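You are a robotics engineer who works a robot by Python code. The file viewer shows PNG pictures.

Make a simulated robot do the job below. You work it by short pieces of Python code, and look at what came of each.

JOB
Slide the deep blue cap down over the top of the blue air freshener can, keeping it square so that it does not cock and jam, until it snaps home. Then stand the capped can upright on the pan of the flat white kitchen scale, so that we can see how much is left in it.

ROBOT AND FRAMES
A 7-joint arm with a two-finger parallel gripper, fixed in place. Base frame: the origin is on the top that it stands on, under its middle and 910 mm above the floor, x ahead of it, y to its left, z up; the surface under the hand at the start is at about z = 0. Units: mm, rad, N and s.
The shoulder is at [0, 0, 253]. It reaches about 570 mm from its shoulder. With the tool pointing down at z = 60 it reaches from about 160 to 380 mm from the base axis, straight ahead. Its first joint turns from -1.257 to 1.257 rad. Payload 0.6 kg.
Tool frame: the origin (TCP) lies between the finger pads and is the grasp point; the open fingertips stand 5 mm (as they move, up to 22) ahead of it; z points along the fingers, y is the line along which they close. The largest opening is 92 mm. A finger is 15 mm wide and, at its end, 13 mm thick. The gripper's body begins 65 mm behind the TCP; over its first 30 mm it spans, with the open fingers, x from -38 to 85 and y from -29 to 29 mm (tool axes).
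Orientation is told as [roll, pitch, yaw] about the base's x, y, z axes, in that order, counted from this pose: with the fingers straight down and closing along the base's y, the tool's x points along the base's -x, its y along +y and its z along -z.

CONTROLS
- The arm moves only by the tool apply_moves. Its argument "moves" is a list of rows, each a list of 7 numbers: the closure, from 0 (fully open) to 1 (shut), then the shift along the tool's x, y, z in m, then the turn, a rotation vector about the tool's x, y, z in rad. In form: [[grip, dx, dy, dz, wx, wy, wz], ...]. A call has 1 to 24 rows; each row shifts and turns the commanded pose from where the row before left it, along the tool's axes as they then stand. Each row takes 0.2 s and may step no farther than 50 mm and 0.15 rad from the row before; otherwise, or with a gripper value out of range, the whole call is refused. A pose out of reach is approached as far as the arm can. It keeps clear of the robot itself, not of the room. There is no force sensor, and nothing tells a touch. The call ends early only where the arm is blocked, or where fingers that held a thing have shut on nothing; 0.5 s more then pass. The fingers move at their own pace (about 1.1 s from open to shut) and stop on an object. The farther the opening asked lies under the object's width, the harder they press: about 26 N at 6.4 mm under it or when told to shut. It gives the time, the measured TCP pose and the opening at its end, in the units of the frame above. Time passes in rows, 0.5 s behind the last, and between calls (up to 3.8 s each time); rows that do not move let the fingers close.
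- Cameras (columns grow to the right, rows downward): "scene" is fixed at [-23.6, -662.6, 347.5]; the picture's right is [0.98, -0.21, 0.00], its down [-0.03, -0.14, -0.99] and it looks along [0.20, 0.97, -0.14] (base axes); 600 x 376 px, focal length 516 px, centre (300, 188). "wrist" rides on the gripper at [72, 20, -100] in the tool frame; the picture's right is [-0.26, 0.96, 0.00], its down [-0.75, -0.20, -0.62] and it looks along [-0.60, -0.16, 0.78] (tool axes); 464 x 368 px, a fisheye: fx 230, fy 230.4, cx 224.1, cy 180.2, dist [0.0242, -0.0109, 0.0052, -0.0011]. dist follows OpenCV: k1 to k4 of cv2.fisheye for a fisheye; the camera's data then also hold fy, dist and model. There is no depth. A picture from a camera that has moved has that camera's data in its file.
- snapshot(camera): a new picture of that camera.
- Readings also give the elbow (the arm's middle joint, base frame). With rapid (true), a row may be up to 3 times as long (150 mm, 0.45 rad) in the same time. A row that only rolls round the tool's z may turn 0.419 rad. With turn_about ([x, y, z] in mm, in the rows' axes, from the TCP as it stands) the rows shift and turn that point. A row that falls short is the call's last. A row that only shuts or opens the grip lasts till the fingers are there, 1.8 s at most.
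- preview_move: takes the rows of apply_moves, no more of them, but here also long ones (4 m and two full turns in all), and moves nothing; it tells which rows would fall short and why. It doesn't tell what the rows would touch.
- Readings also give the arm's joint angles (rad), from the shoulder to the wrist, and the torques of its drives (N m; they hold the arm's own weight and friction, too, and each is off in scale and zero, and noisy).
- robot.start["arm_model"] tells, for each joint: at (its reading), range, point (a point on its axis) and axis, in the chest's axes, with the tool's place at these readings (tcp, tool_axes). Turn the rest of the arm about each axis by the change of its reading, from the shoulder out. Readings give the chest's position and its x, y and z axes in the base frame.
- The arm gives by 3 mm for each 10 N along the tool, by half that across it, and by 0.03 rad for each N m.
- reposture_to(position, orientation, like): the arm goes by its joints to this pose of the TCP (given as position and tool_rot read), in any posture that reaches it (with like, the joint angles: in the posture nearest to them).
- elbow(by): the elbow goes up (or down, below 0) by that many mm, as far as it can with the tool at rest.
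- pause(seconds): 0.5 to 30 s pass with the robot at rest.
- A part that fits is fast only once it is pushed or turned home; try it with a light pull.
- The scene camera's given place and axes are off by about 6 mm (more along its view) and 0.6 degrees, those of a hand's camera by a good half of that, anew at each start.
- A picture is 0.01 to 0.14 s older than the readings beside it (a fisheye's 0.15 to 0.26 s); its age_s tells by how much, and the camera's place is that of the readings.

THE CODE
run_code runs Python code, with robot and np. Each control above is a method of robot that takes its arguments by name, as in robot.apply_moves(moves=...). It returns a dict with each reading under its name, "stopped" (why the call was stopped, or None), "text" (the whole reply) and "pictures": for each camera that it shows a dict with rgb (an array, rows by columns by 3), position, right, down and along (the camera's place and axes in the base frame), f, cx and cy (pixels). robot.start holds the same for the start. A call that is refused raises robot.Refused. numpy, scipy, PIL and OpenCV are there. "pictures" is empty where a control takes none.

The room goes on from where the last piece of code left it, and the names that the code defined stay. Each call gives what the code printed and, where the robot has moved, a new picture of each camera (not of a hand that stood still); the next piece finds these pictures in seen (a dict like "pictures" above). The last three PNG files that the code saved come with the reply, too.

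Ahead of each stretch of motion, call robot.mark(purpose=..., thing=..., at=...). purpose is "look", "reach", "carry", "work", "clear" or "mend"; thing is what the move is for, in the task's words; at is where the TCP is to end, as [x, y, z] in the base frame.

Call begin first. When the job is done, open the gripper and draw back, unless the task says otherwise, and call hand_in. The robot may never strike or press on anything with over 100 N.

Request:
begin()

```text
The code runs in /workdir/runs/start0.
time_s: 0.0
position: [199.3, -41.1, 306.4]
tool_rot: [-0.001, -0.001, 0.001]
opening: 91.9
joint angles: [0.22, -0.028, 0.017, 1.473, 0.002, 1.696, -0.206]
joint torques: [0.06, -2.37, 0.13, -1.84, -0.02, 0.05, 0.01]
elbow: [18.3, -3.6, 444.3]
chest position: [-1.5, 1.2, 253.8]
chest axes: [[1.0, -0.0002, 0.0], [0.0002, 1.0, 0.0], [0.0, 0.0, 1.0]]
at 0 s; pictures: scene, wrist
```

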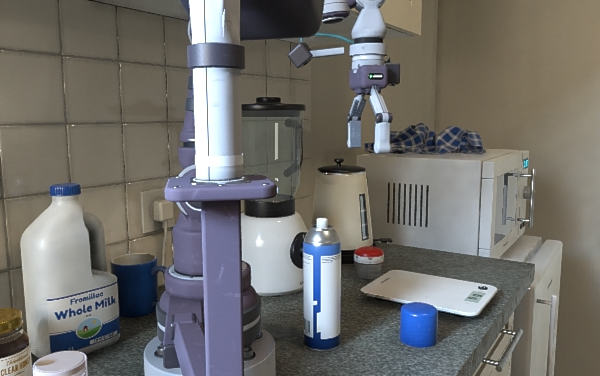

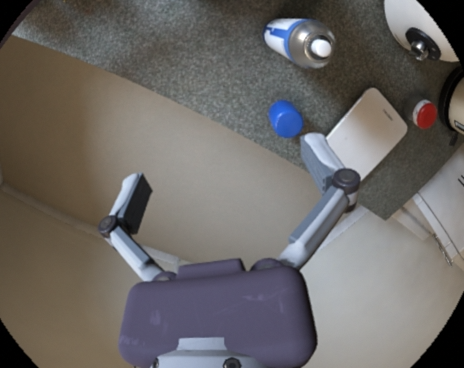

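```python
import numpy as np, cv2
from PIL import Image
S=robot.start
print({k:v for k,v in S.items() if k not in('pictures',)})
for c,p in S['pictures'].items():
    print(c,{k:v for k,v in p.items() if k!='rgb'})
def save(p,name,box=None,s=3):
    im=Image.fromarray(p['rgb'])
    if box: im=im.crop(box)
    im.resize((im.width*s,im.height*s),Image.BICUBIC).save(name)
save(S['pictures']['scene'],'a.png',s=3)
save(S['pictures']['scene'],'b.png',(280,200,520,370),6)
save(S['pictures']['wrist'],'c.png',(240,0,464,200),6)
```

```text
{'stopped': None, 'text': 'time_s: 0.0\nposition: [199.3, -41.1, 306.4]\ntool_rot: [-0.001, -0.001, 0.001]\nopening: 91.9\njoint angles: [0.22, -0.028, 0.017, 1.473, 0.002, 1.696, -0.206]\njoint torques: [0.06, -2.37, 0.13, -1.84, -0.02, 0.05, 0.01]\nelbow: [18.3, -3.6, 444.3]\nchest position: [-1.5, 1.2, 253.8]\nchest axes: [[1.0, -0.0002, 0.0], [0.0002, 1.0, 0.0], [0.0, 0.0, 1.0]]', 'time_s': 0.0, 'position': [199.3, -41.1, 306.4], 'tool_rot': [-0.001, -0.001, 0.001], 'opening': 91.9, 'joint angles': [0.22, -0.028, 0.017, 1.473, 0.002, 1.696, -0.206], 'joint torques': [0.06, -2.37, 0.13, -1.84, -0.02, 0.05, 0.01], 'elbow': [18.3, -3.6, 444.3], 'chest position': [-1.5, 1.2, 253.8], 'chest axes': [[1.0, -0.0002, 0.0], [0.0002, 1.0, 0.0], [0.0, 0.0, 1.0]], 'arm_model': {'at': [0.22061, -0.02793, 0.01693, 1.47253, 0.00209, 1.69594, -0.20543], 'range': [[-1.20428, 1.20428], [-1.46608, 2.05949], [-2.56563, 2.56563], [0.03491, 2.56563], [-1.46608, 1.46608], [-2.00713, 2.00713], [-3.00197, 3.00197]], 'point': [[0.0, 0.0, -103.0], [0.0, 0.0, 0.0], [-1.6, 0.3, 57.0], [16.9, -3.4, 190.6], [153.0, -31.5, 231.0], [198.7, -41.0, 236.9], [198.8, -41.0, 178.9]], 'axis': [[0.0, 0.0, -1.0], [0.2188, 0.9758, 0.0], [-0.0273, 0.0061, 0.9996], [0.2022, 0.9793, -0.0005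], [0.1233, -0.0259, -0.992], [0.2043, 0.9789, -0.0002], [0.0012, -0.0004, -1.0]], 'slides': [False, False, False, False, False, False, False], 'tcp': [198.9, -41.1, 52.9], 'tool_axes': [[-1.0, 0.0002, -0.0012], [0.0002, 1.0, -0.0004], [0.0012, -0.0004, -1.0]]}}
scene {'position': array([ -23.6, -662.6,  347.5]), 'right': array([ 0.9784, -0.207 ,  0.    ]), 'down': array([-0.0294, -0.139 , -0.9899]), 'along': array([ 0.2049,  0.9684, -0.1421]), 'f': 516.5, 'cx': 300.0, 'cy': 188.0, 'age_s': 0.044}
wrist {'position': array([126.3, -22.7, 405. ]), 'right': array([ 2.625e-01,  9.650e-01, -9.000e-04]), 'down': array([ 0.7522, -0.2041,  0.6266]), 'along': array([ 0.6044, -0.1652, -0.7793]), 'f': 230.0, 'cx': 224.1, 'cy': 180.2, 'fy': 230.4, 'dist': array([ 0.0242, -0.0109,  0.0052, -0.0011]), 'model': 'fisheye', 'age_s': 0.245}
at 0 s; pictures: a.png, b.png, c.png
```

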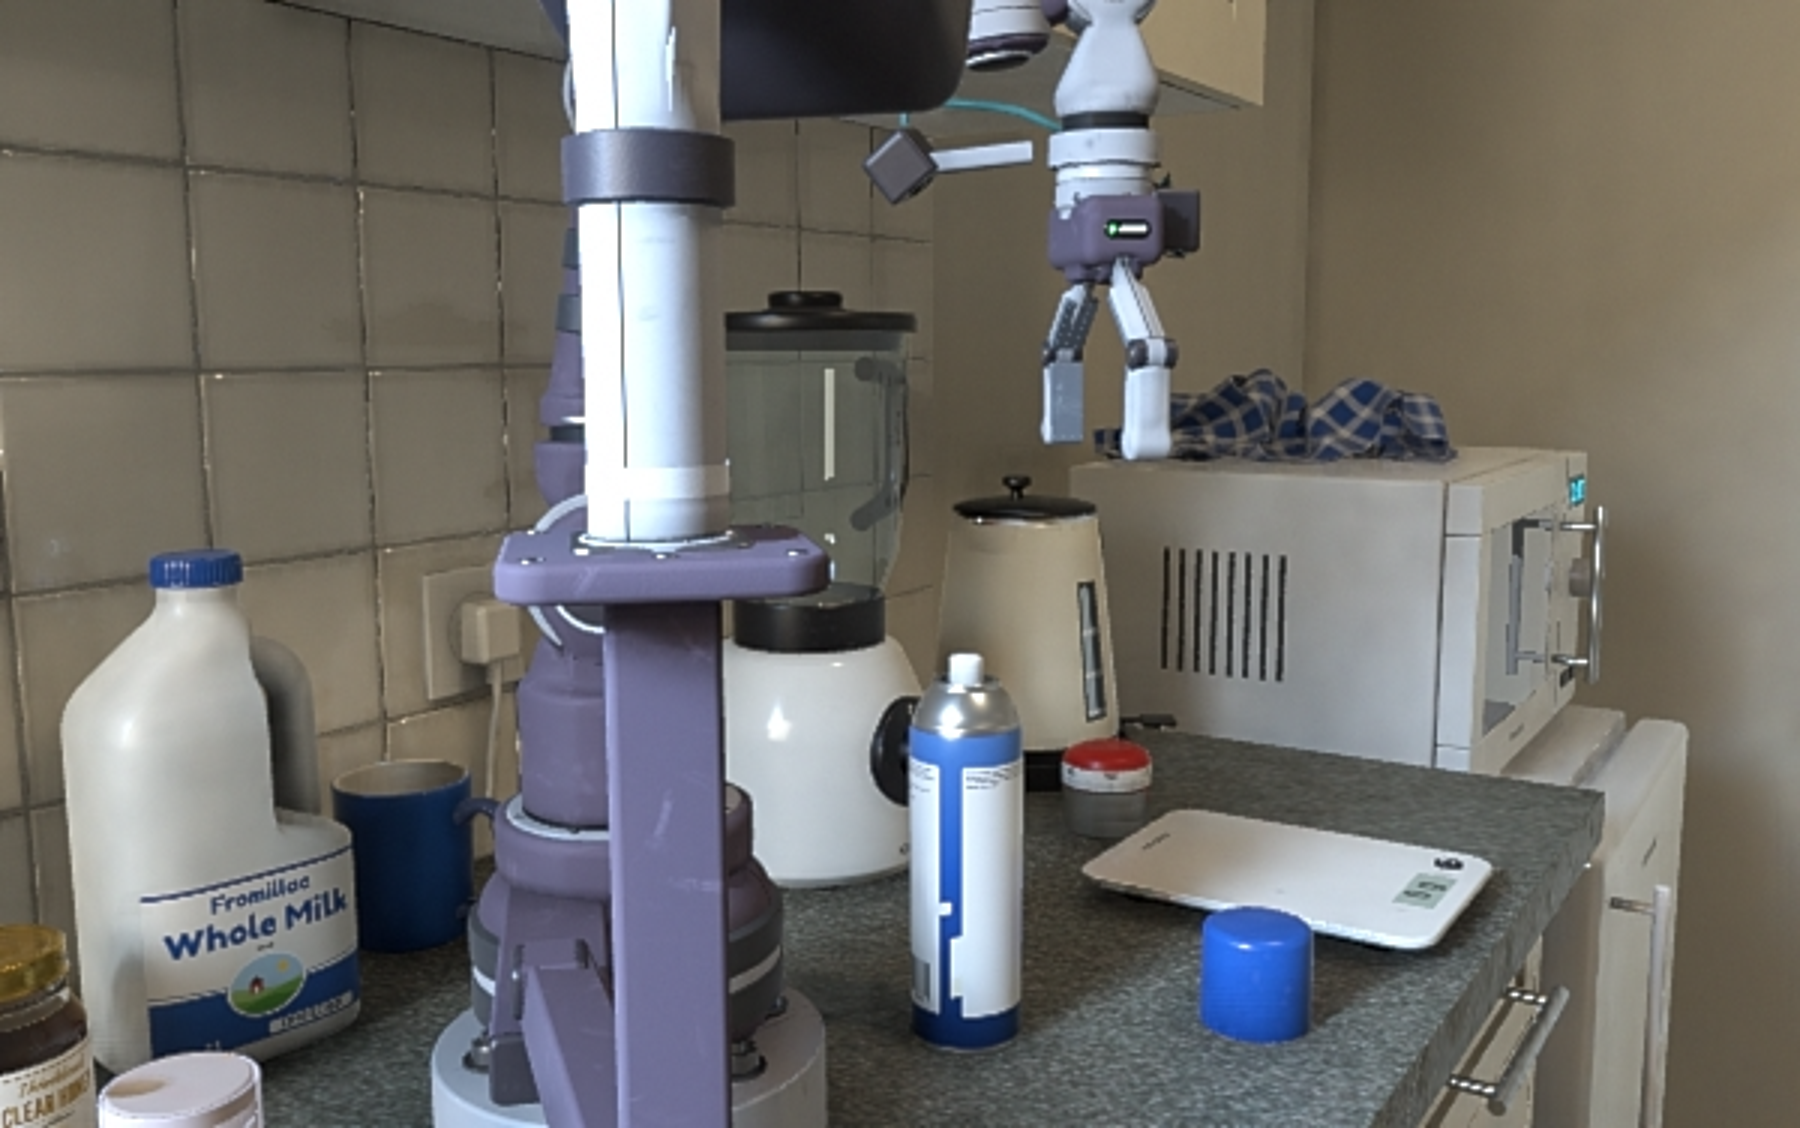

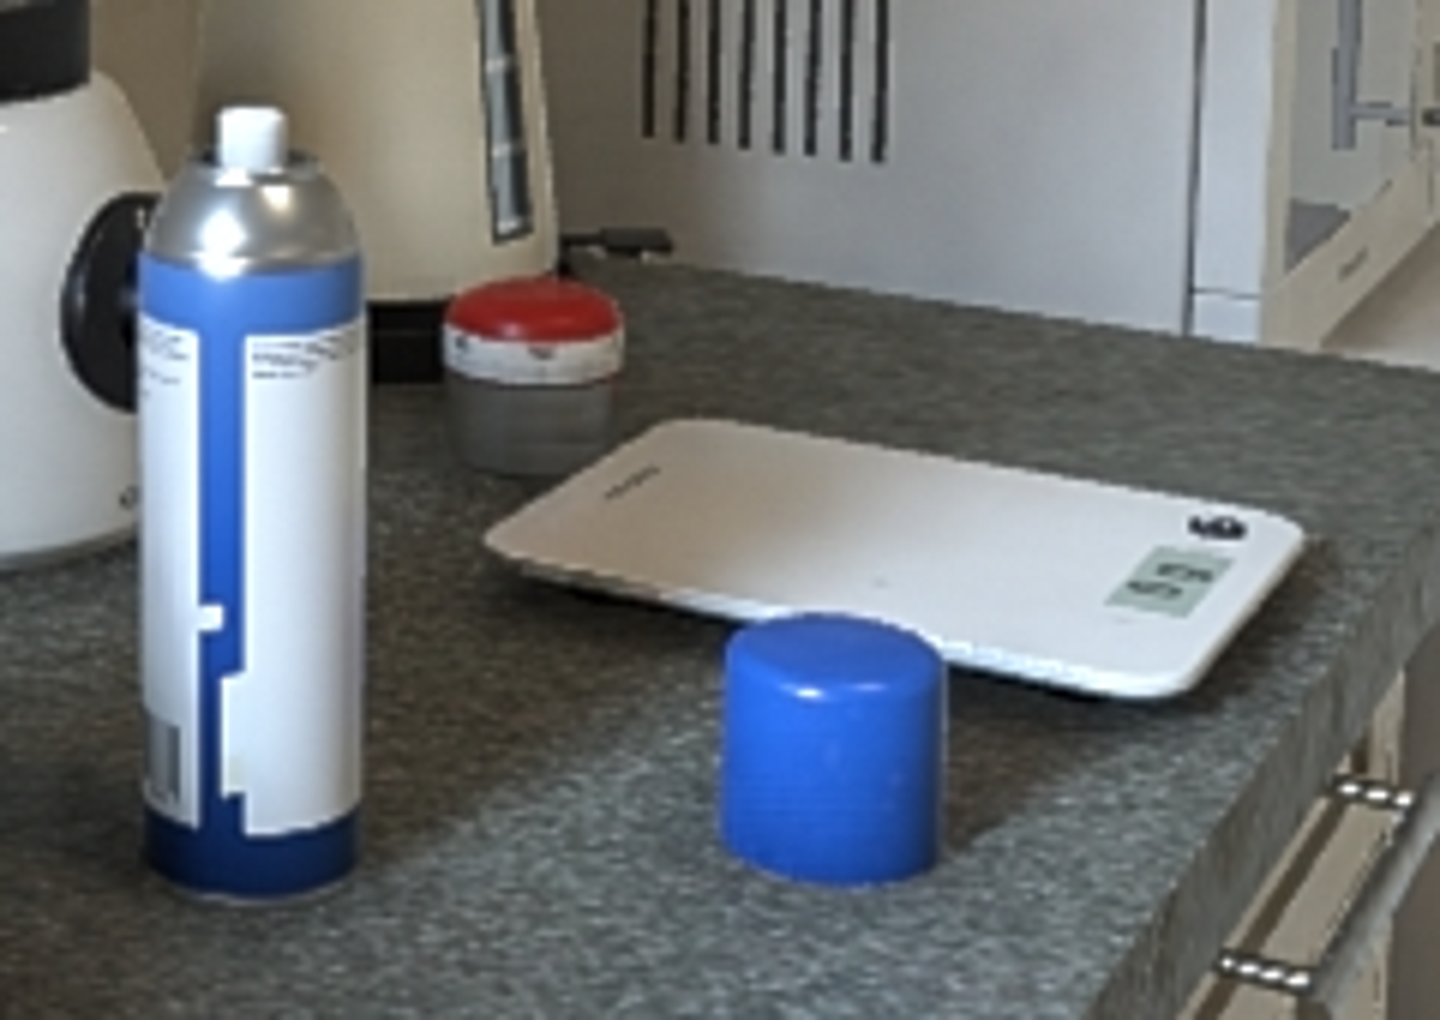

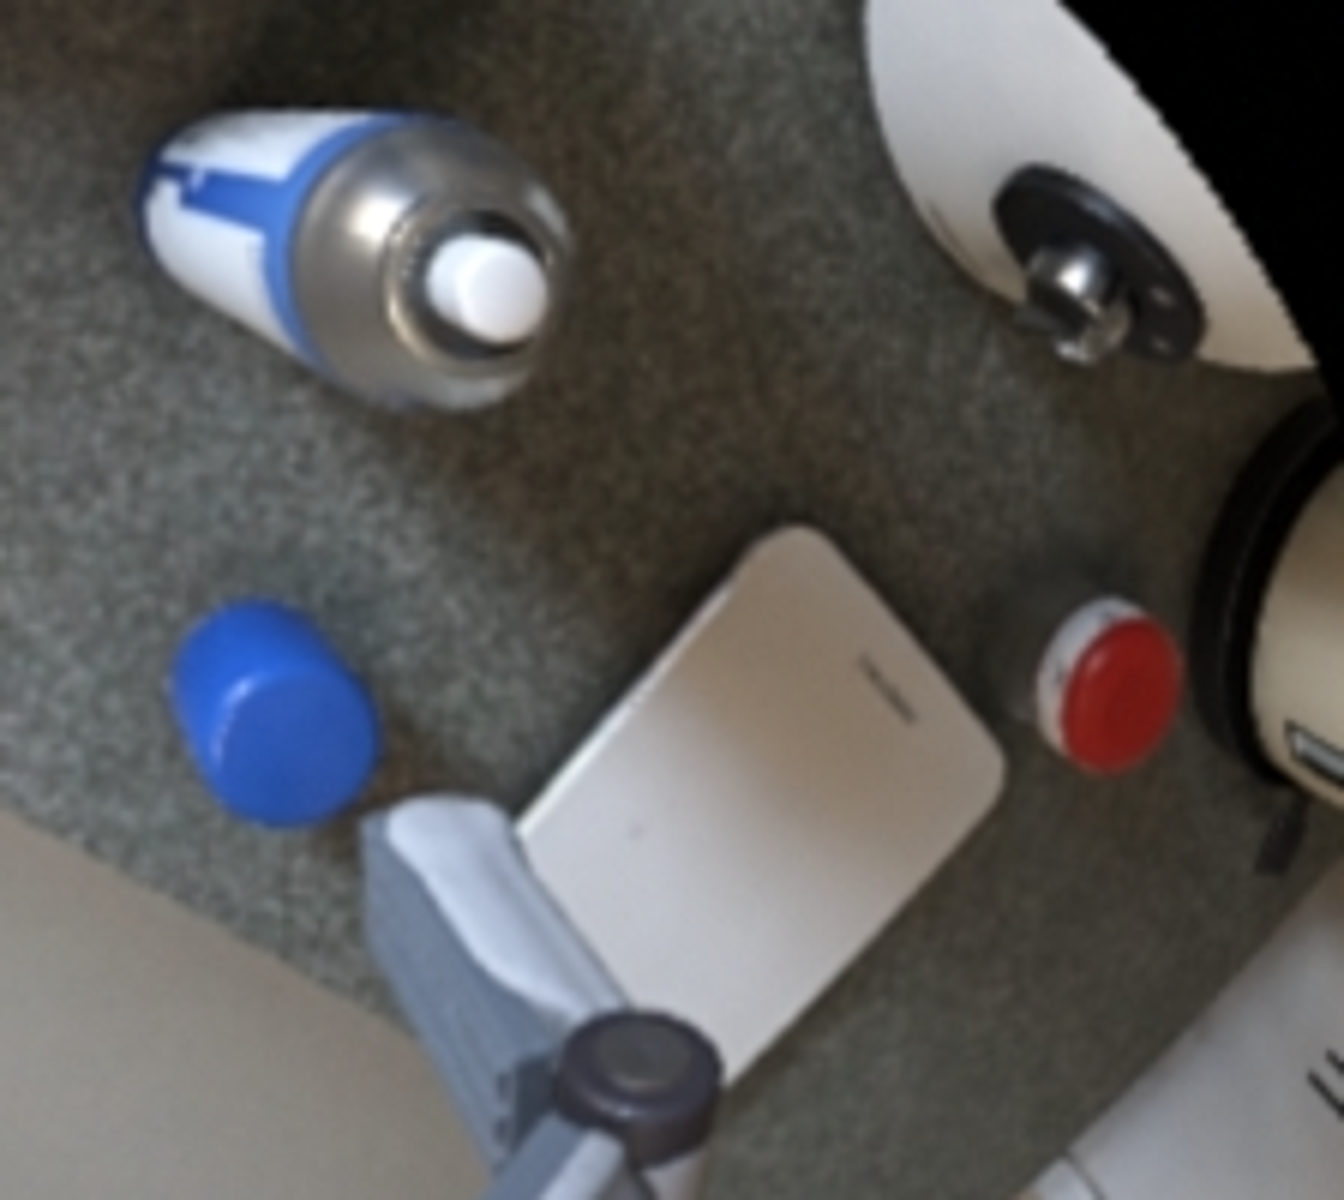

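```python
from scipy.spatial.transform import Rotation as Rot
from scipy.optimize import least_squares
def ray(p,u,v):
    x=(u-p['cx'])/p['f']; y=(v-p['cy'])/p.get('fy',p['f'])
    if p.get('model')=='fisheye':
        td=np.hypot(x,y); k=p['dist']; t=td
        for _ in range(20):
            t=td/(1+k[0]*t**2+k[1]*t**4+k[2]*t**6+k[3]*t**8)
        d=np.array([np.sin(t)*x/td,np.sin(t)*y/td,np.cos(t)])
    else: d=np.array([x,y,1.]); d/=np.linalg.norm(d)
    return np.array(p['position'],float), d[0]*np.array(p['right'])+d[1]*np.array(p['down'])+d[2]*np.array(p['along'])
def proj(p,X):
    X=np.atleast_2d(X)-p['position']
    x=X@p['right'];y=X@p['down'];z=X@p['along']
    if p.get('model')=='fisheye':
        r=np.hypot(x,y)+1e-12;t=np.arctan2(r,z);k=p['dist']
        td=t*(1+k[0]*t**2+k[1]*t**4+k[2]*t**6+k[3]*t**8)
        return np.c_[p['cx']+p['f']*td*x/r,p['cy']+p['fy']*td*y/r]
    return np.c_[p['cx']+p['f']*x/z,p['cy']+p['f']*y/z]
def onz(p,u,v,z):
    o,d=ray(p,u,v); return o+d*(z-o[2])/d[2]
def tri(rs):
    A=np.zeros((3,3));b=np.zeros(3)
    for o,d in rs:
        M=np.eye(3)-np.outer(d,d);A+=M;b+=M@o
    X=np.linalg.solve(A,b)
    return X,[np.linalg.norm(np.cross(X-o,d)) for o,d in rs]
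np.set_printoptions(precision=2,suppress=True)
sc0=S['pictures']['scene'];w0=S['pictures']['wrist']
B=lambda x,y:(280+x/6,200+y/6)
C=lambda x,y:(240+x/6,y/6)
print('nozzle top',tri([ray(sc0,*B(252,113)),ray(w0,*C(503,293))]))
print('cap top',tri([ray(sc0,*B(835,652)),ray(w0,*C(297,750))]))
print('cap front bottom',onz(sc0,*B(828,884),0),'can',onz(sc0,*B(252,900),0))
print('red top',tri([ray(sc0,*B(535,300)),ray(w0,*C(1125,693))]))
print('scale corner',tri([ray(sc0,*B(484,540)),ray(w0,*C(790,525))]))
print('scale corner',tri([ray(sc0,*B(690,420)),ray(w0,*C(1005,770))]))
print('logo',tri([ray(sc0,*B(632,483)),ray(w0,*C(887,690))]))
print('spot',tri([ray(sc0,*B(880,582)),ray(w0,*C(636,830))]))
for n,q in dict(a=(484,540),b=(690,420),c=(1305,525),d=(1165,690),disp=(1170,580),btn=(1217,527)).items(): print(n,onz(sc0,*B(*q),18))
```

```text
nozzle top (array([164.17,  60.4 , 194.68]), [np.float64(1.661814300052086), np.float64(1.6618068547389357)])
cap top (array([312.89,  42.54,  51.15]), [np.float64(0.09164931206333446), np.float64(0.07986341648476447)])
cap front bottom [302.07  19.42   0.  ] can [158.64  40.71   0.  ]
red top (array([338.92, 347.52,  62.08]), [np.float64(0.8410209906715777), np.float64(0.8410848214891183)])
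scale corner (array([280.16, 222.05,  21.83]), [np.float64(0.6949725732483928), np.float64(0.6946686723044787)])
scale corner (array([391.34, 332.72,  19.1 ]), [np.float64(1.6844063182161295), np.float64(1.6842990446637887)])
logo (array([346.01, 267.18,  21.03]), [np.float64(0.21823369961935812), np.float64(0.21705853549439097)])
spot (array([384.88, 165.85,  20.  ]), [np.float64(0.5911240626668226), np.float64(0.5894623995283865)])
a [282.89 232.07  18.  ]
b [395.01 337.45  18.  ]
c [544.08 191.33  18.  ]
d [427.35  76.25  18.  ]
disp [475.04 154.67  18.  ]
btn [515.52 195.41  18.  ]
at 0 s; pictures: none, as the robot has not moved
```

```python
AM=S['arm_model']; CH=np.array(S['chest position'])
R0=np.diag([-1.,1,-1])
def fk(q):
    R=np.eye(3);t=np.zeros(3);pts=[]
    for i in range(7):
        p=np.array(AM['point'][i]);a=np.array(AM['axis'][i]);a=a/np.linalg.norm(a)
        pts.append(R@p+t+CH)
        Ri=Rot.from_rotvec(a*(q[i]-AM['at'][i])).as_matrix()
        t=t+R@(p-Ri@p);R=R@Ri
    return R@np.array(AM['tcp'])+t+CH,R@np.array(AM['tool_axes']).T,np.array(pts)
def Rof(rpy): return Rot.from_euler('xyz',rpy).as_matrix()@R0
print(fk(S['joint angles']))
A=lambda x,y:(x/3,y/3)
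print('edge',onz(sc0,*A(1375,1125),0),onz(sc0,*A(1600,792),0),onz(w0,20,37,0),onz(w0,200,113,0),onz(w0,386,219,0))
print('wall foot',onz(sc0,*A(485,858),0))
print('blender front',onz(sc0,*A(810,887),0),'kettle',onz(sc0,*A(1040,792),0),'mug',onz(sc0,*A(400,950),0))
print('knob',tri([ray(sc0,*A(905,750)),ray(w0,*C(1100,262))]))
for z in (450,500,550): print('cupboard corner',onz(sc0,*A(1262,106),z),onz(sc0,*A(1160,82),z),'back',onz(sc0,*A(560,58),z),onz(sc0,*A(270,0),z))
save(sc0,'a.png',(292,210,352,280),16)
save(sc0,'b.png',(390,295,450,355),16)
save(w0,'c.png',s=3)
```

```text
(array([197.35, -39.75, 306.63]), array([[-1., -0.,  0.],
       [-0.,  1., -0.],
       [-0., -0., -1.]]), array([[ -1.5 ,   1.2 , 150.8 ],
       [ -1.5 ,   1.2 , 253.8 ],
       [ -3.1 ,   1.5 , 310.8 ],
       [ 15.39,  -2.19, 444.4 ],
       [151.52, -30.2 , 484.75],
       [197.23, -39.66, 490.63],
       [197.31, -39.66, 432.63]]))
edge [319.52 -69.23   0.  ] [752.38 369.22   0.  ] [ -32.28 -413.85    0.  ] [ 272.75 -109.79    0.  ] [733.49 356.05   0.  ]
wall foot [-89.66 388.01   0.  ]
blender front [117.96 286.26   0.  ] kettle [325.37 459.57   0.  ] mug [-129.22  231.92    0.  ]
knob (array([184.41, 294.63,  84.67]), [np.float64(2.1044716401065826), np.float64(2.104499828600715)])
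cupboard corner [277.56  -7.99 450.  ] [210.18 -58.76 450.  ] back [-23.7 -63.3 450. ] [-109.18 -144.42  450.  ]
cupboard corner [424.46 311.34 500.  ] [324.22 235.8  500.  ] back [-23.76 229.05 500.  ] [-150.93  108.35  500.  ]
cupboard corner [571.37 630.66 550.  ] [438.26 530.35 550.  ] back [-23.81 521.39 550.  ] [-192.68  361.13  550.  ]
at 0 s; pictures: a.png, b.png, c.png
```

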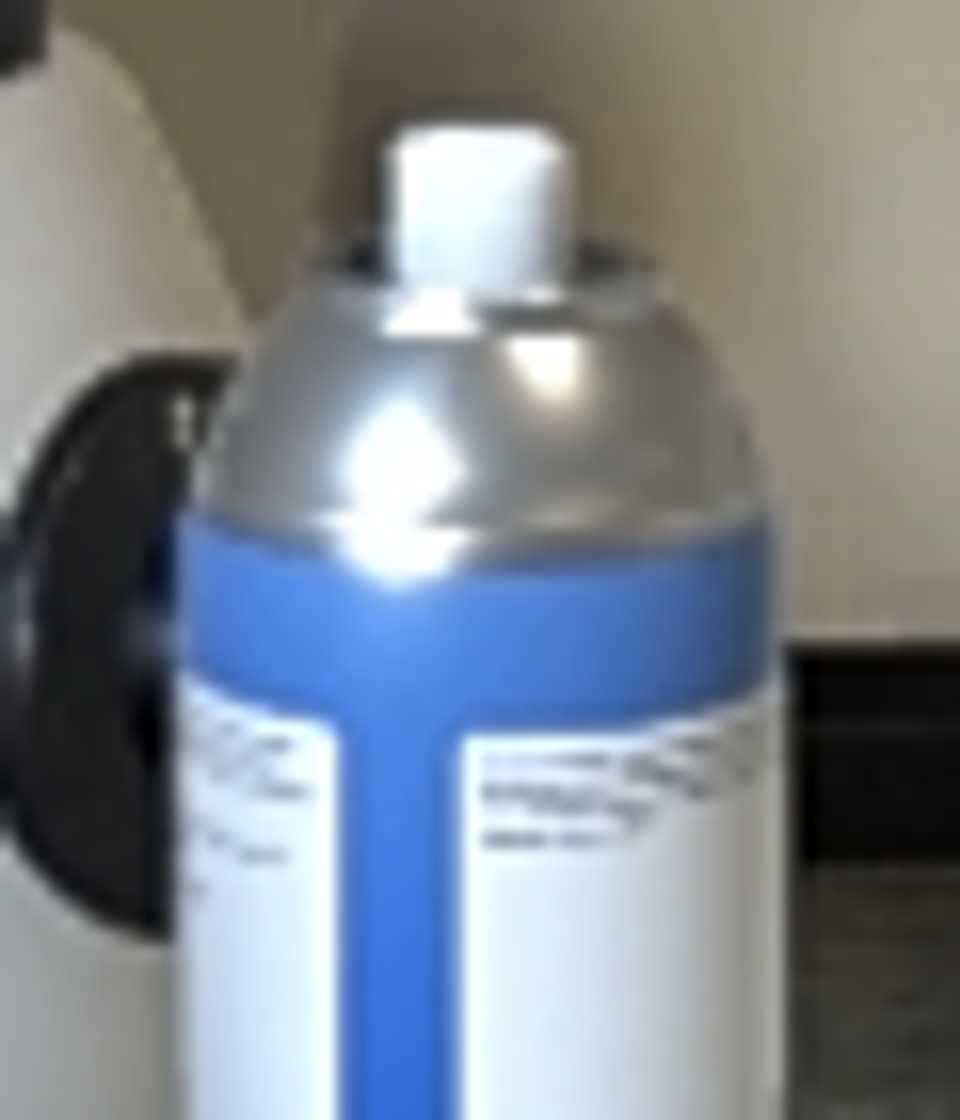

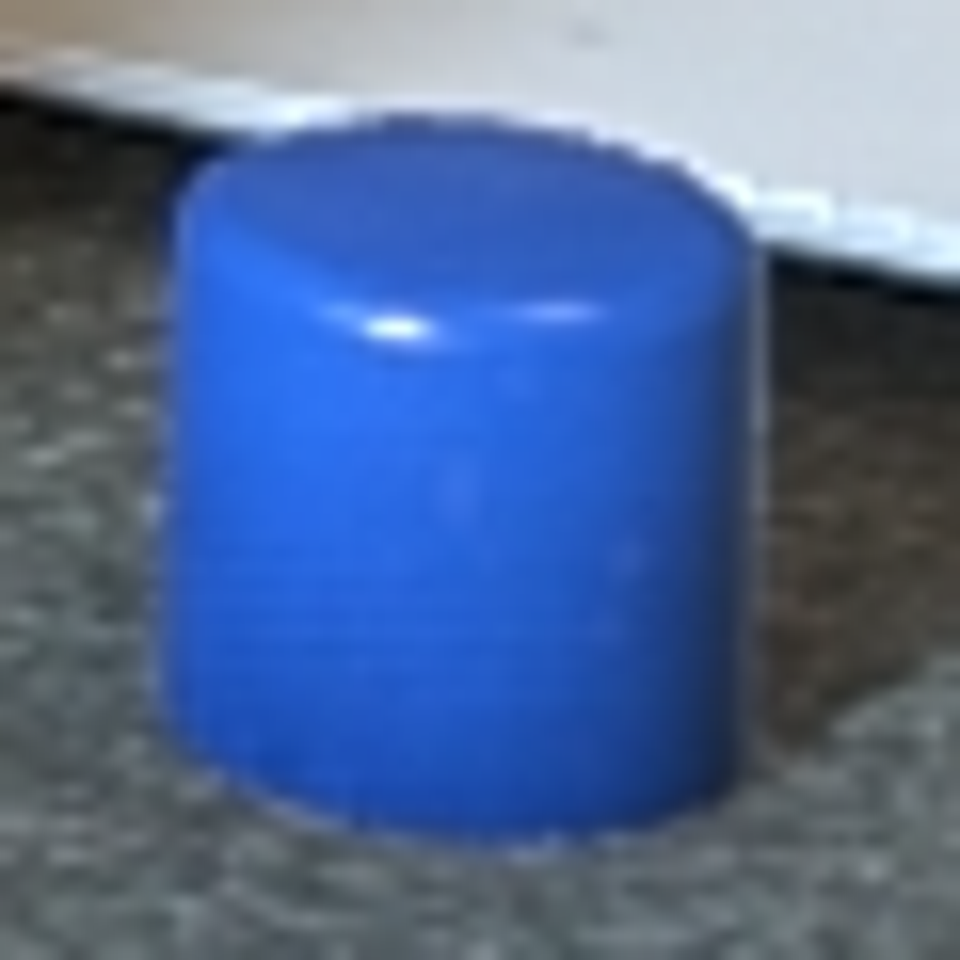

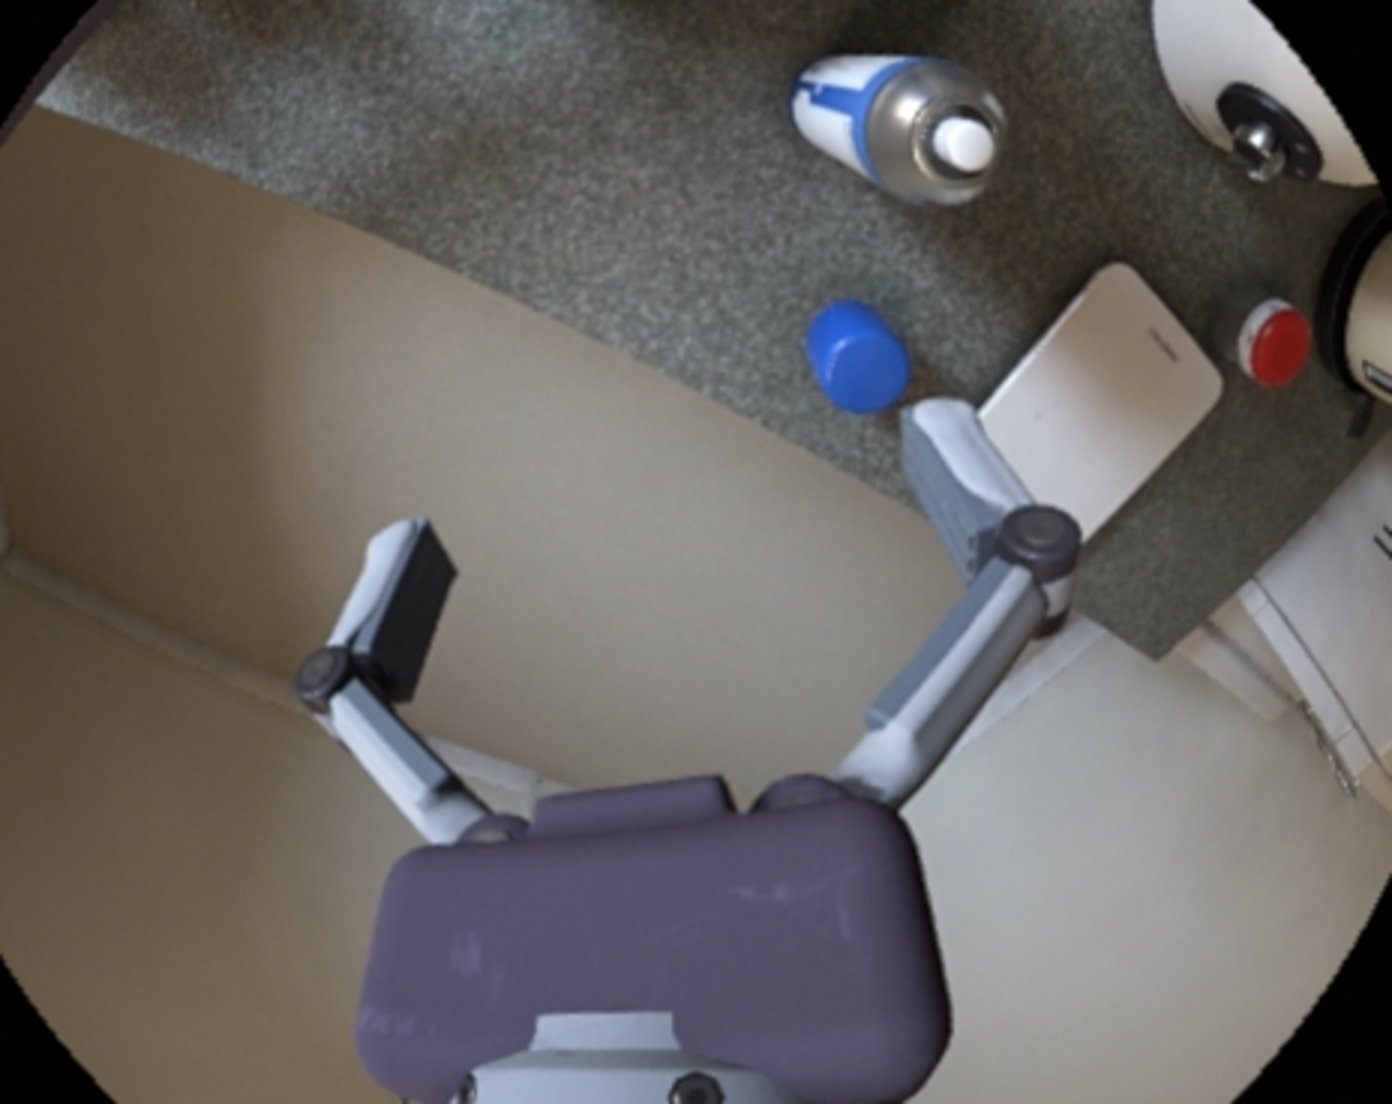

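```python
def ony(p,u,v,y):
    o,d=ray(p,u,v); return o+d*(y-o[1])/d[1]
print('cam left corner',ony(sc0,*A(863,165),-8),ony(sc0,*A(863,165),-35),'bottom',ony(sc0,*A(895,205),-21))
print('finger tips',ony(sc0,*A(1146,458),-93),ony(sc0,*A(1065,443),5),'pad top',ony(sc0,*A(1065,362),5))
def Rat(az,tilt):  # fingers lean towards azimuth az by tilt from straight down
    return Rot.from_euler('z',az,degrees=True).as_matrix()@Rot.from_euler('y',-tilt,degrees=True).as_matrix()@R0
def rows_for(p,R,poses):
    rows=[]
    for g,p1,R1 in poses:
        rows.append([float(g)]+list(map(float,R.T@(np.array(p1)-p)/1000))+list(map(float,Rot.from_matrix(R.T@R1).as_rotvec())))
        p=np.array(p1,float);R=R1
    return rows
cmdp=np.array(S['position'],float);cmdR=Rof(S['tool_rot'])
for az in (60,75,90,105):
    poses=[(0,[313,42,100],Rat(0,0)),(0,[313,42,32],Rat(0,0)),(0,[305,44,200],Rat(0,0)),(0,[164,62,245],Rat(0,0)),(0,[164,62,175],Rat(0,0)),
       (0,[164,62,180],Rat(az*.6,15)),(0,[164,62,160],Rat(az*.9,42)),(0,[164,62,125],Rat(az,62)),(0,[170,66,175],Rat(az,62)),(0,[402,216,175],Rat(45,62)),(0,[402,216,145],Rat(45,62))]
    r=robot.preview_move(moves=rows_for(cmdp,cmdR,poses));print(az,r['text'])
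```

```text
cam left corner [ 99.07  -8.   420.67] [ 94.01 -35.   417.65] bottom [110.04 -21.   403.41]
finger tips [194.73 -93.   302.67] [193.57   5.   302.31] pad top [193.     5.   338.47]
60 would fall short: row 7, 8, 9, 10 (row 7: joint 4 at its end (1 is at the shoulder); short by 17.0 mm and 0.436 rad; another posture of the arm reaches the last pose)
75 would fall short: row 7, 8, 9 (row 7: joint 4 at its end (1 is at the shoulder); short by 14.0 mm and 0.419 rad; another posture of the arm reaches the last pose)
90 every row is in reach
105 every row is in reach
at 0 s; pictures: scene, wrist
```

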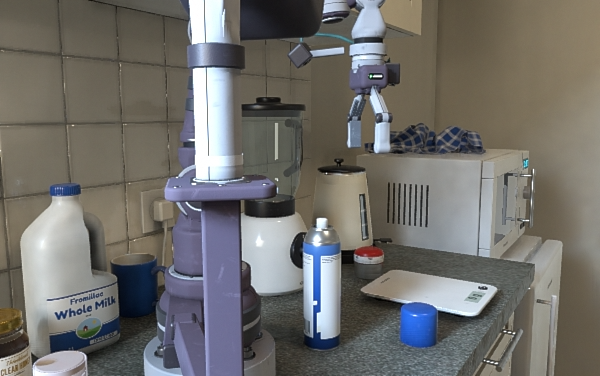

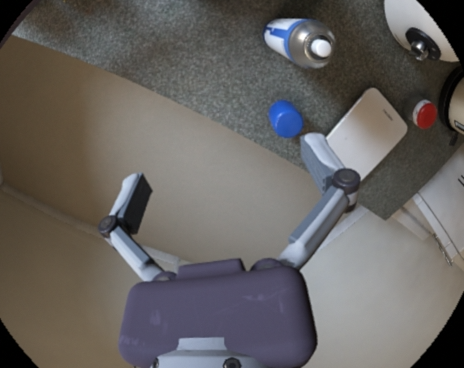

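```python
from scipy.spatial.transform import Slerp
from math import comb
LOG=[dict(tag='start',pos=np.array(S['position']),rot=np.array(S['tool_rot']),scene=sc0,wrist=w0,q=S['joint angles'],tq=S['joint torques'],op=S['opening'])]
def bez(P,s):
    n=len(P)-1; return sum(comb(n,i)*s**i*(1-s)**(n-i)*np.array(P[i],float) for i in range(n+1))
def ease(n): 
    t=np.arange(1,n+1)/n; return 0.25*t+0.75*(3*t**2-2*t**3)
def go(poses,tag,**kw):
    global cmdp,cmdR
    rows=rows_for(cmdp,cmdR,poses)
    r=robot.apply_moves(moves=rows,**kw)
    cmdp=np.array(poses[-1][1],float);cmdR=poses[-1][2]
    print(r['text']);print('stopped',r['stopped'],'cmd',cmdp)
    LOG.append(dict(tag=tag,pos=np.array(r['position']),rot=np.array(r['tool_rot']),scene=r['pictures'].get('scene'),wrist=r['pictures'].get('wrist'),q=r['joint angles'],tq=r['joint torques'],op=r['opening'],cmd=cmdp.copy()))
    return r
robot.mark(purpose='reach',thing='deep blue cap',at=[316,42,32])
P=[cmdp,[305,34,220],[316,42,100]]
r=go([(0,bez(P,s),Rat(0,0)) for s in ease(9)],'precap')
```

```text
time_s: 2.3
position: [317.7, 42.1, 100.6]
tool_rot: [-0.001, 0.001, 0.001]
opening: 91.9
joint angles: [-0.113, 0.782, 0.038, 1.384, 0.051, 0.977, 0.099]
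joint torques: [0.43, -4.6, 0.15, -1.5, -0.1, -0.04, -0.03]
elbow: [147.2, 17.7, 373.0]
joints allow a turn about the tool's z of: [3.665, -4.014]
chest position: [-1.5, 1.2, 253.8]
chest axes: [[1.0, 0.0, 0.0], [0.0, 1.0, 0.0], [0.0, 0.0, 1.0]]
stopped None cmd [316.  42. 100.]
at 2 s; pictures: scene, wrist
```

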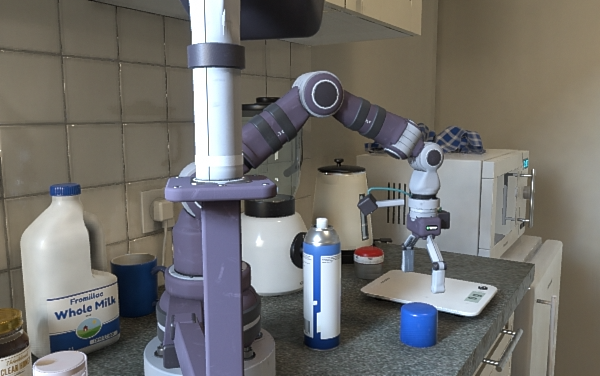

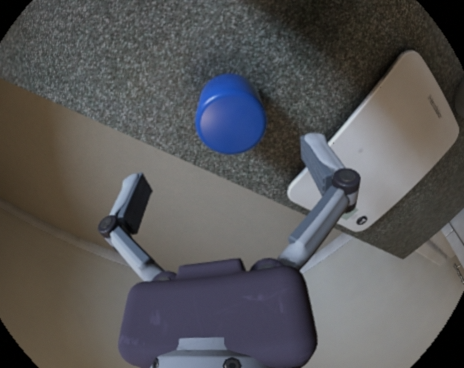

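```python
sc1=seen['scene'];w1=seen['wrist']
print({k:v for k,v in w1.items() if k!='rgb'})
print({k:v for k,v in LOG[-1]['wrist'].items() if k!='rgb'})
rs=robot.snapshot(camera='wrist');print(rs['text'])
save(sc1,'a.png',(385,230,465,355),10)
save(w1,'b.png',(100,60,360,240),6)
save(sc0,'c.png',(335,85,405,160),14)
```

```text
{'position': array([243.8,  61.2, 200.3]), 'right': array([ 0.26,  0.97, -0.  ]), 'down': array([ 0.75, -0.2 ,  0.62]), 'along': array([ 0.6 , -0.17, -0.78]), 'f': 230.0, 'cx': 224.1, 'cy': 180.2, 'fy': 230.4, 'dist': array([ 0.02, -0.01,  0.01, -0.  ]), 'model': 'fisheye', 'age_s': 0.219}
Traceback (most recent call last):
  File "code6", line 4, in <module>
    print({k:v for k,v in LOG[-1]['wrist'].items() if k!='rgb'})
                          ^^^^^^^^^^^^^^^^^^^^^^
AttributeError: 'NoneType' object has no attribute 'items'
at 2 s; pictures: none, as the robot has not moved
```

```python
def keep():
    LOG[-1]['scene']=seen['scene'];LOG[-1]['wrist']=seen['wrist'];return seen['scene'],seen['wrist']
sc1,w1=keep()
save(sc1,'a.png',(385,230,465,355),10)
save(w1,'b.png',(100,60,360,240),6)
save(sc0,'c.png',(335,85,405,160),14)
```

```text
at 2 s; pictures: a.png, b.png, c.png
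```

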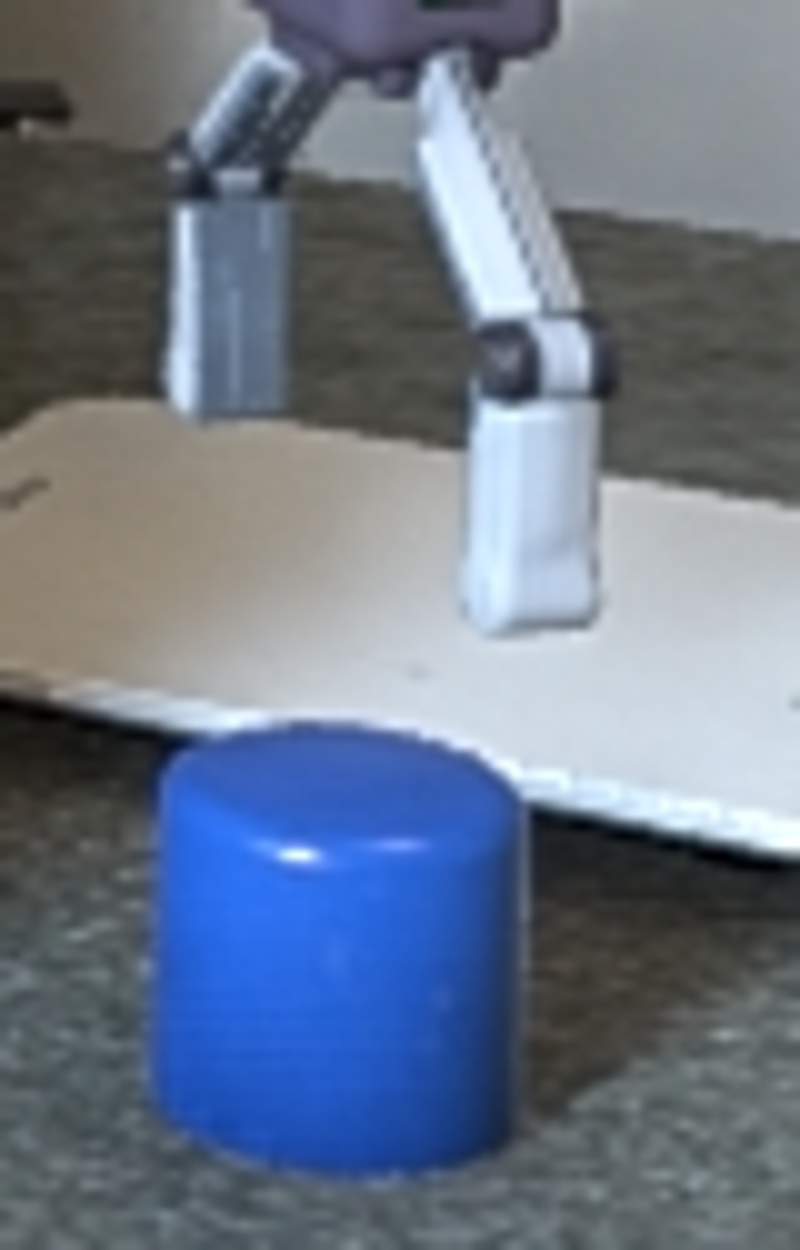

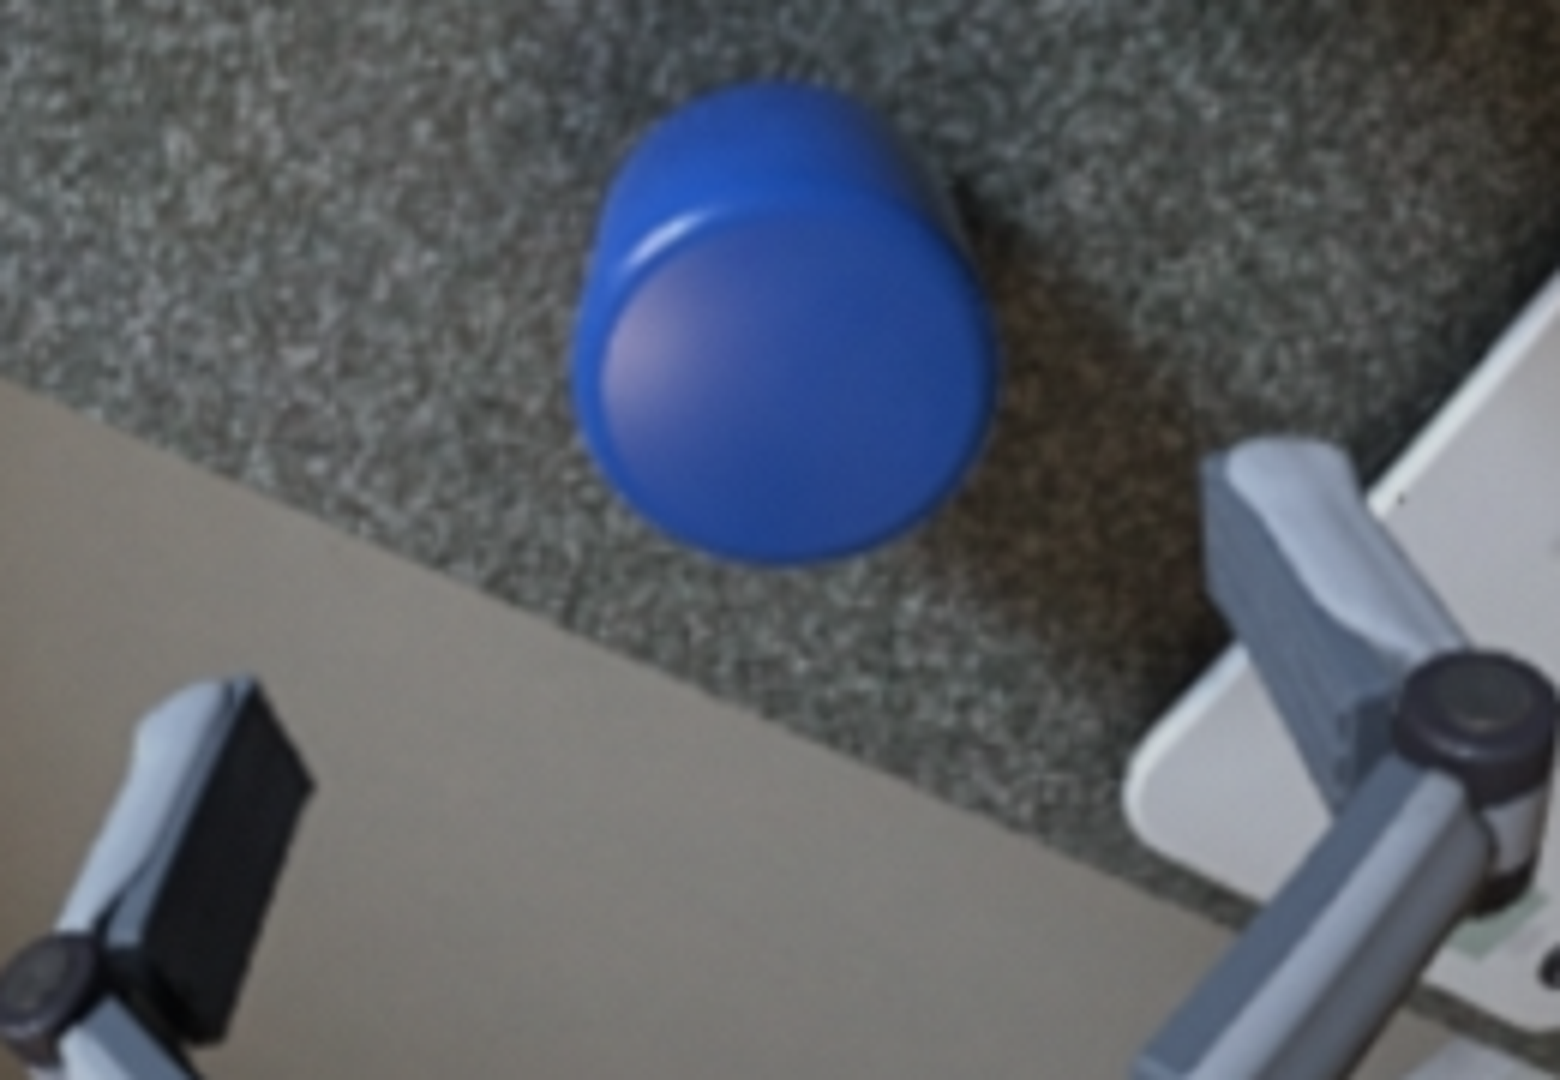

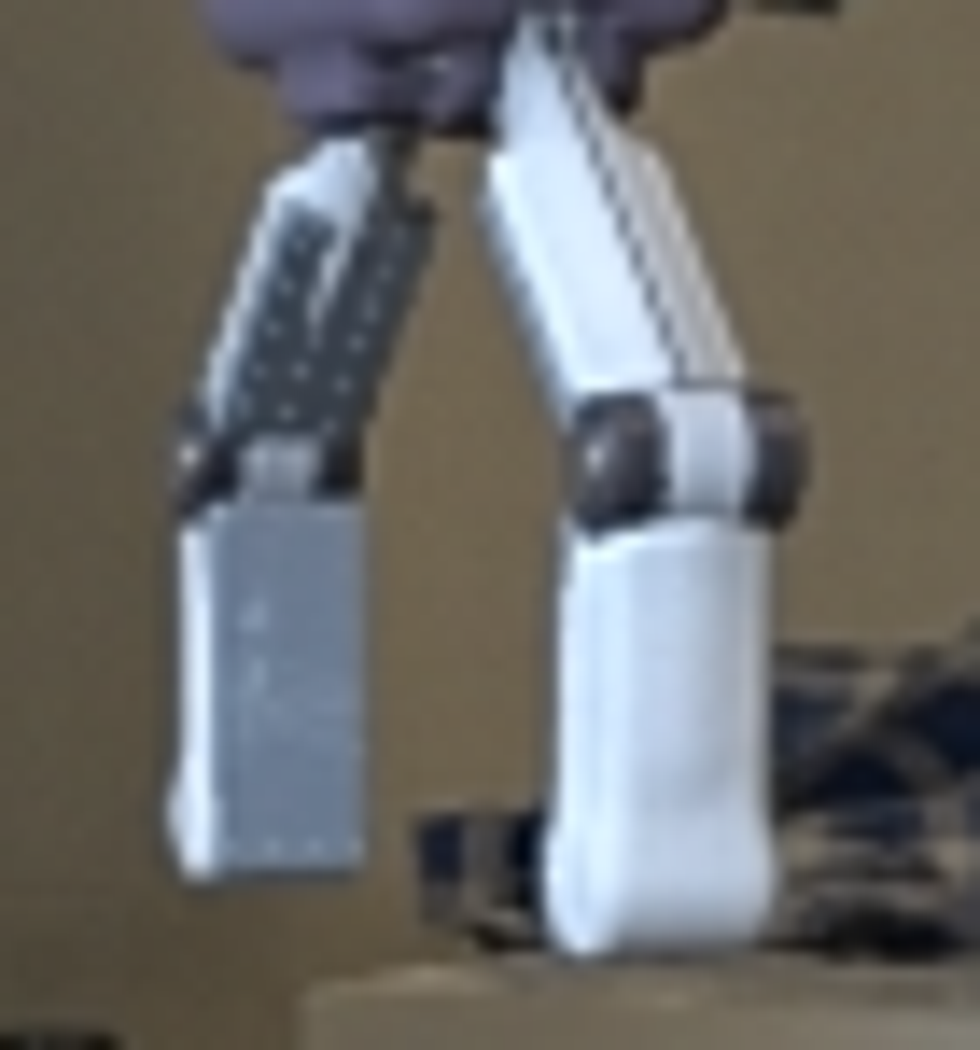

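```python
from scipy.ndimage import map_coordinates, gaussian_filter
def blue_contour(p,c,rmax,n=60):
    im=p['rgb'].astype(float); b=im[...,2]-0.5*(im[...,0]+im[...,1])
    out=[]
    for a in np.linspace(0,2*np.pi,n,endpoint=False):
        rr=np.arange(0,rmax,0.1);u=c[0]+rr*np.cos(a);v=c[1]+rr*np.sin(a)
        val=map_coordinates(b,[v-.5,u-.5],order=1)
        idx=np.where(val>25)[0]
        if len(idx)==0: continue
        i=idx[-1]
        if i+30>=len(rr): continue
        hi=val[max(i-35,0):i-20].mean();lo=val[i+20:i+30].mean();th=(hi+lo)/2
        if hi-lo<45: continue
        j=np.where(val>th)[0][-1]; out.append((u[j],v[j]))
    return np.array(out)
def adj(p,e,Rt=None):
    q=dict(p);Rt=np.eye(3) if Rt is None else Rt
    dR=Rot.from_rotvec(Rt@e[3:6]).as_matrix()
    q['position']=p['position']+Rt@e[:3]
    for k in('right','down','along'): q[k]=dR@p[k]
    return q
def rays(p,uv): return np.array([ray(p,*x)[1] for x in uv])
def camdirs(p,uv):
    return rays(dict(p,right=np.array([1.,0,0]),down=np.array([0,1.,0]),along=np.array([0,0,1.])),uv)
def W(p,D): return D@np.array([p['right'],p['down'],p['along']])
def sil(p,D,c,r,h,rc=3.,Rm=None):
    # px distance of the rays from the outline of a cylinder (foot centre c) with a rounded top edge
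    d=W(p,D);o=p['position']-np.array(c)
    if Rm is not None: d=d@Rm;o=o@Rm
    L=np.linalg.norm(o-[0,0,h/2])
    def sdf(t):
        X=o+d*t[:,None];rho=np.hypot(X[:,0],X[:,1]);z=X[:,2]
        k=np.where(z>h/2,rc,0.3)
        a=rho-r+k;b=np.abs(z-h/2)-h/2+k
        return np.hypot(np.maximum(a,0),np.maximum(b,0))+np.minimum(np.maximum(a,b),0)-k
    lo=np.full(len(d),max(L-h-r,5.));hi=np.full(len(d),L+h+r)
    for _ in range(45):
        m1=lo+(hi-lo)*.382;m2=lo+(hi-lo)*.618;g=sdf(m1)<sdf(m2)
        hi=np.where(g,m2,hi);lo=np.where(g,lo,m1)
    return sdf(lo)/lo*p['f']
cs=blue_contour(sc0,(418.5,325),32);c0=blue_contour(w0,(286,119),26);c1=blue_contour(w1,(231,115),52)
print(len(cs),len(c0),len(c1))
Ds,D0,D1=camdirs(sc0,cs),camdirs(w0,c0),camdirs(w1,c1)
Wb=lambda x,y:(100+x/6,60+y/6)
padW=[((7.5,46,5),Wb(1203,458)),((-7.5,46,5),Wb(1207,583)),((7.5,-46,5),Wb(254,678)),((-7.5,-46,5),Wb(316,787))]
Sa=lambda x,y:(385+x/10,230+y/10); Sc=lambda x,y:(335+x/14,85+y/14)
padS=[(1,(7.5,46,5),Sa(195,417)),(1,(-7.5,46,5),Sa(287,415)),(0,(7.5,46,5),Sc(214,878)),(0,(-7.5,46,5),Sc(367,874))]
pts=dict(logo=([346,267,21],[('s',B(632,483)),(0,C(887,690)),(1,(434.5,106.5))]),spot=([385,166,20],[('s',B(880,582)),(0,C(636,830)),(1,(361,151))]),
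  btn=([515,195,20],[('s',B(1217,527)),(1,(362,220.5))]),noz=([164,60,195],[('s',B(252,113)),(0,C(503,293))]),corner=([740,360,0],[('s',A(1604,792)),(0,(386,219.7)),(1,(403.5,259))]))
def model(x):
    es=x[:6];ew=x[6:12];dp=x[12:18].reshape(2,3)
    s=adj(sc0,es);ws=[];tcp=[]
    for i in(0,1):
        Rt=Rof(LOG[i]['rot']);w=adj(LOG[i]['wrist'],ew,Rt);w['position']=w['position']+dp[i];ws.append(w)
    return s,ws
def res(x):
    s,ws=model(x);cap=x[18:23];out=[]
    out+=list(x[:3]/[4,6,4])+list(x[3:6]/.007)+list(x[6:9]/2.5)+list(x[9:12]/.004)+list(x[12:18]/.5)
    for p,D in((s,Ds),(ws[0],D0),(ws[1],D1)): out+=list(sil(p,D,[cap[0],cap[1],cap[2]],cap[3],cap[4])/0.8)
    out.append(cap[2]/.7)
    for i in(0,1):
        Rt=Rof(LOG[i]['rot'])
        for X,uv in padW: out+=list((proj(ws[i],LOG[i]['pos']+Rt@X)[0]-uv)/2.0)
    for i,X,uv in padS: out+=list((proj(s,LOG[i]['pos']+Rof(LOG[i]['rot'])@X)[0]-uv)/.5)
    for k,(n,(X0,ob)) in enumerate(pts.items()):
        X=x[23+3*k:26+3*k]
        for c,uv in ob: out+=list((proj(s if c=='s' else ws[c],X)[0]-uv)/.6)
    return np.array(out)
x0=np.r_[np.zeros(18),316,42,0,27,52,np.concatenate([v[0] for v in pts.values()])]
f=least_squares(res,x0,x_scale=np.r_[[1]*3,[.002]*3,[1]*3,[.002]*3,np.ones(len(x0)-12)],loss='soft_l1')
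X=f.x;np.set_printoptions(precision=3)
print(f.cost,'es',X[:6],'ew',X[6:12],'dp',X[12:18],'cap',X[18:23]);print(dict(zip(pts,X[23:].reshape(-1,3))))
print(np.sqrt(np.diag(np.linalg.inv(f.jac.T@f.jac))))
print(f.fun[-52:])
```

```text
57 58 55
32.30991070113087 es [ 7.232  3.621 -1.204  0.002  0.007  0.001] ew [-2.078  1.44  -2.78  -0.015  0.    -0.001] dp [-0.116  0.228 -0.301  0.295 -0.632  1.354] cap [317.049  49.911  -3.159  26.892  52.125]
{'logo': array([354.049, 283.689,  14.73 ]), 'spot': array([393.028, 178.29 ,  14.932]), 'btn': array([516.777, 197.328,  15.78 ]), 'noz': array([168.54 ,  67.255, 192.998]), 'corner': array([760.182, 377.129,  -5.277])}
[2.737 3.284 0.856 0.002 0.003 0.004 0.788 0.832 1.175 0.003 0.002 0.003
 0.463 0.521 0.604 0.519 0.691 1.078 0.7   0.766 1.055 0.185 0.627 1.905
 3.503 2.323 1.609 1.812 1.771 2.564 2.277 1.871 0.763 1.115 1.145 5.79
 5.048 2.984]
[-0.164 -4.513 -0.633 -0.428  0.046  0.5    0.037  0.063  0.252  0.156
 -1.108 -0.985 -0.413 -0.24   0.964 -0.85   1.03  -0.848  1.044  0.277
  0.168 -0.606  0.292 -0.089 -0.188  0.001  0.127  0.164 -0.733 -0.751
  0.485  0.306  0.209 -0.149 -0.436  0.239  0.241 -0.279 -0.244  0.179
 -0.008  0.153  0.363  0.004  0.102 -0.209 -0.407 -0.236 -0.666  0.492
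 -0.095 -0.334]
at 2 s; pictures: none, as the robot has not moved
```

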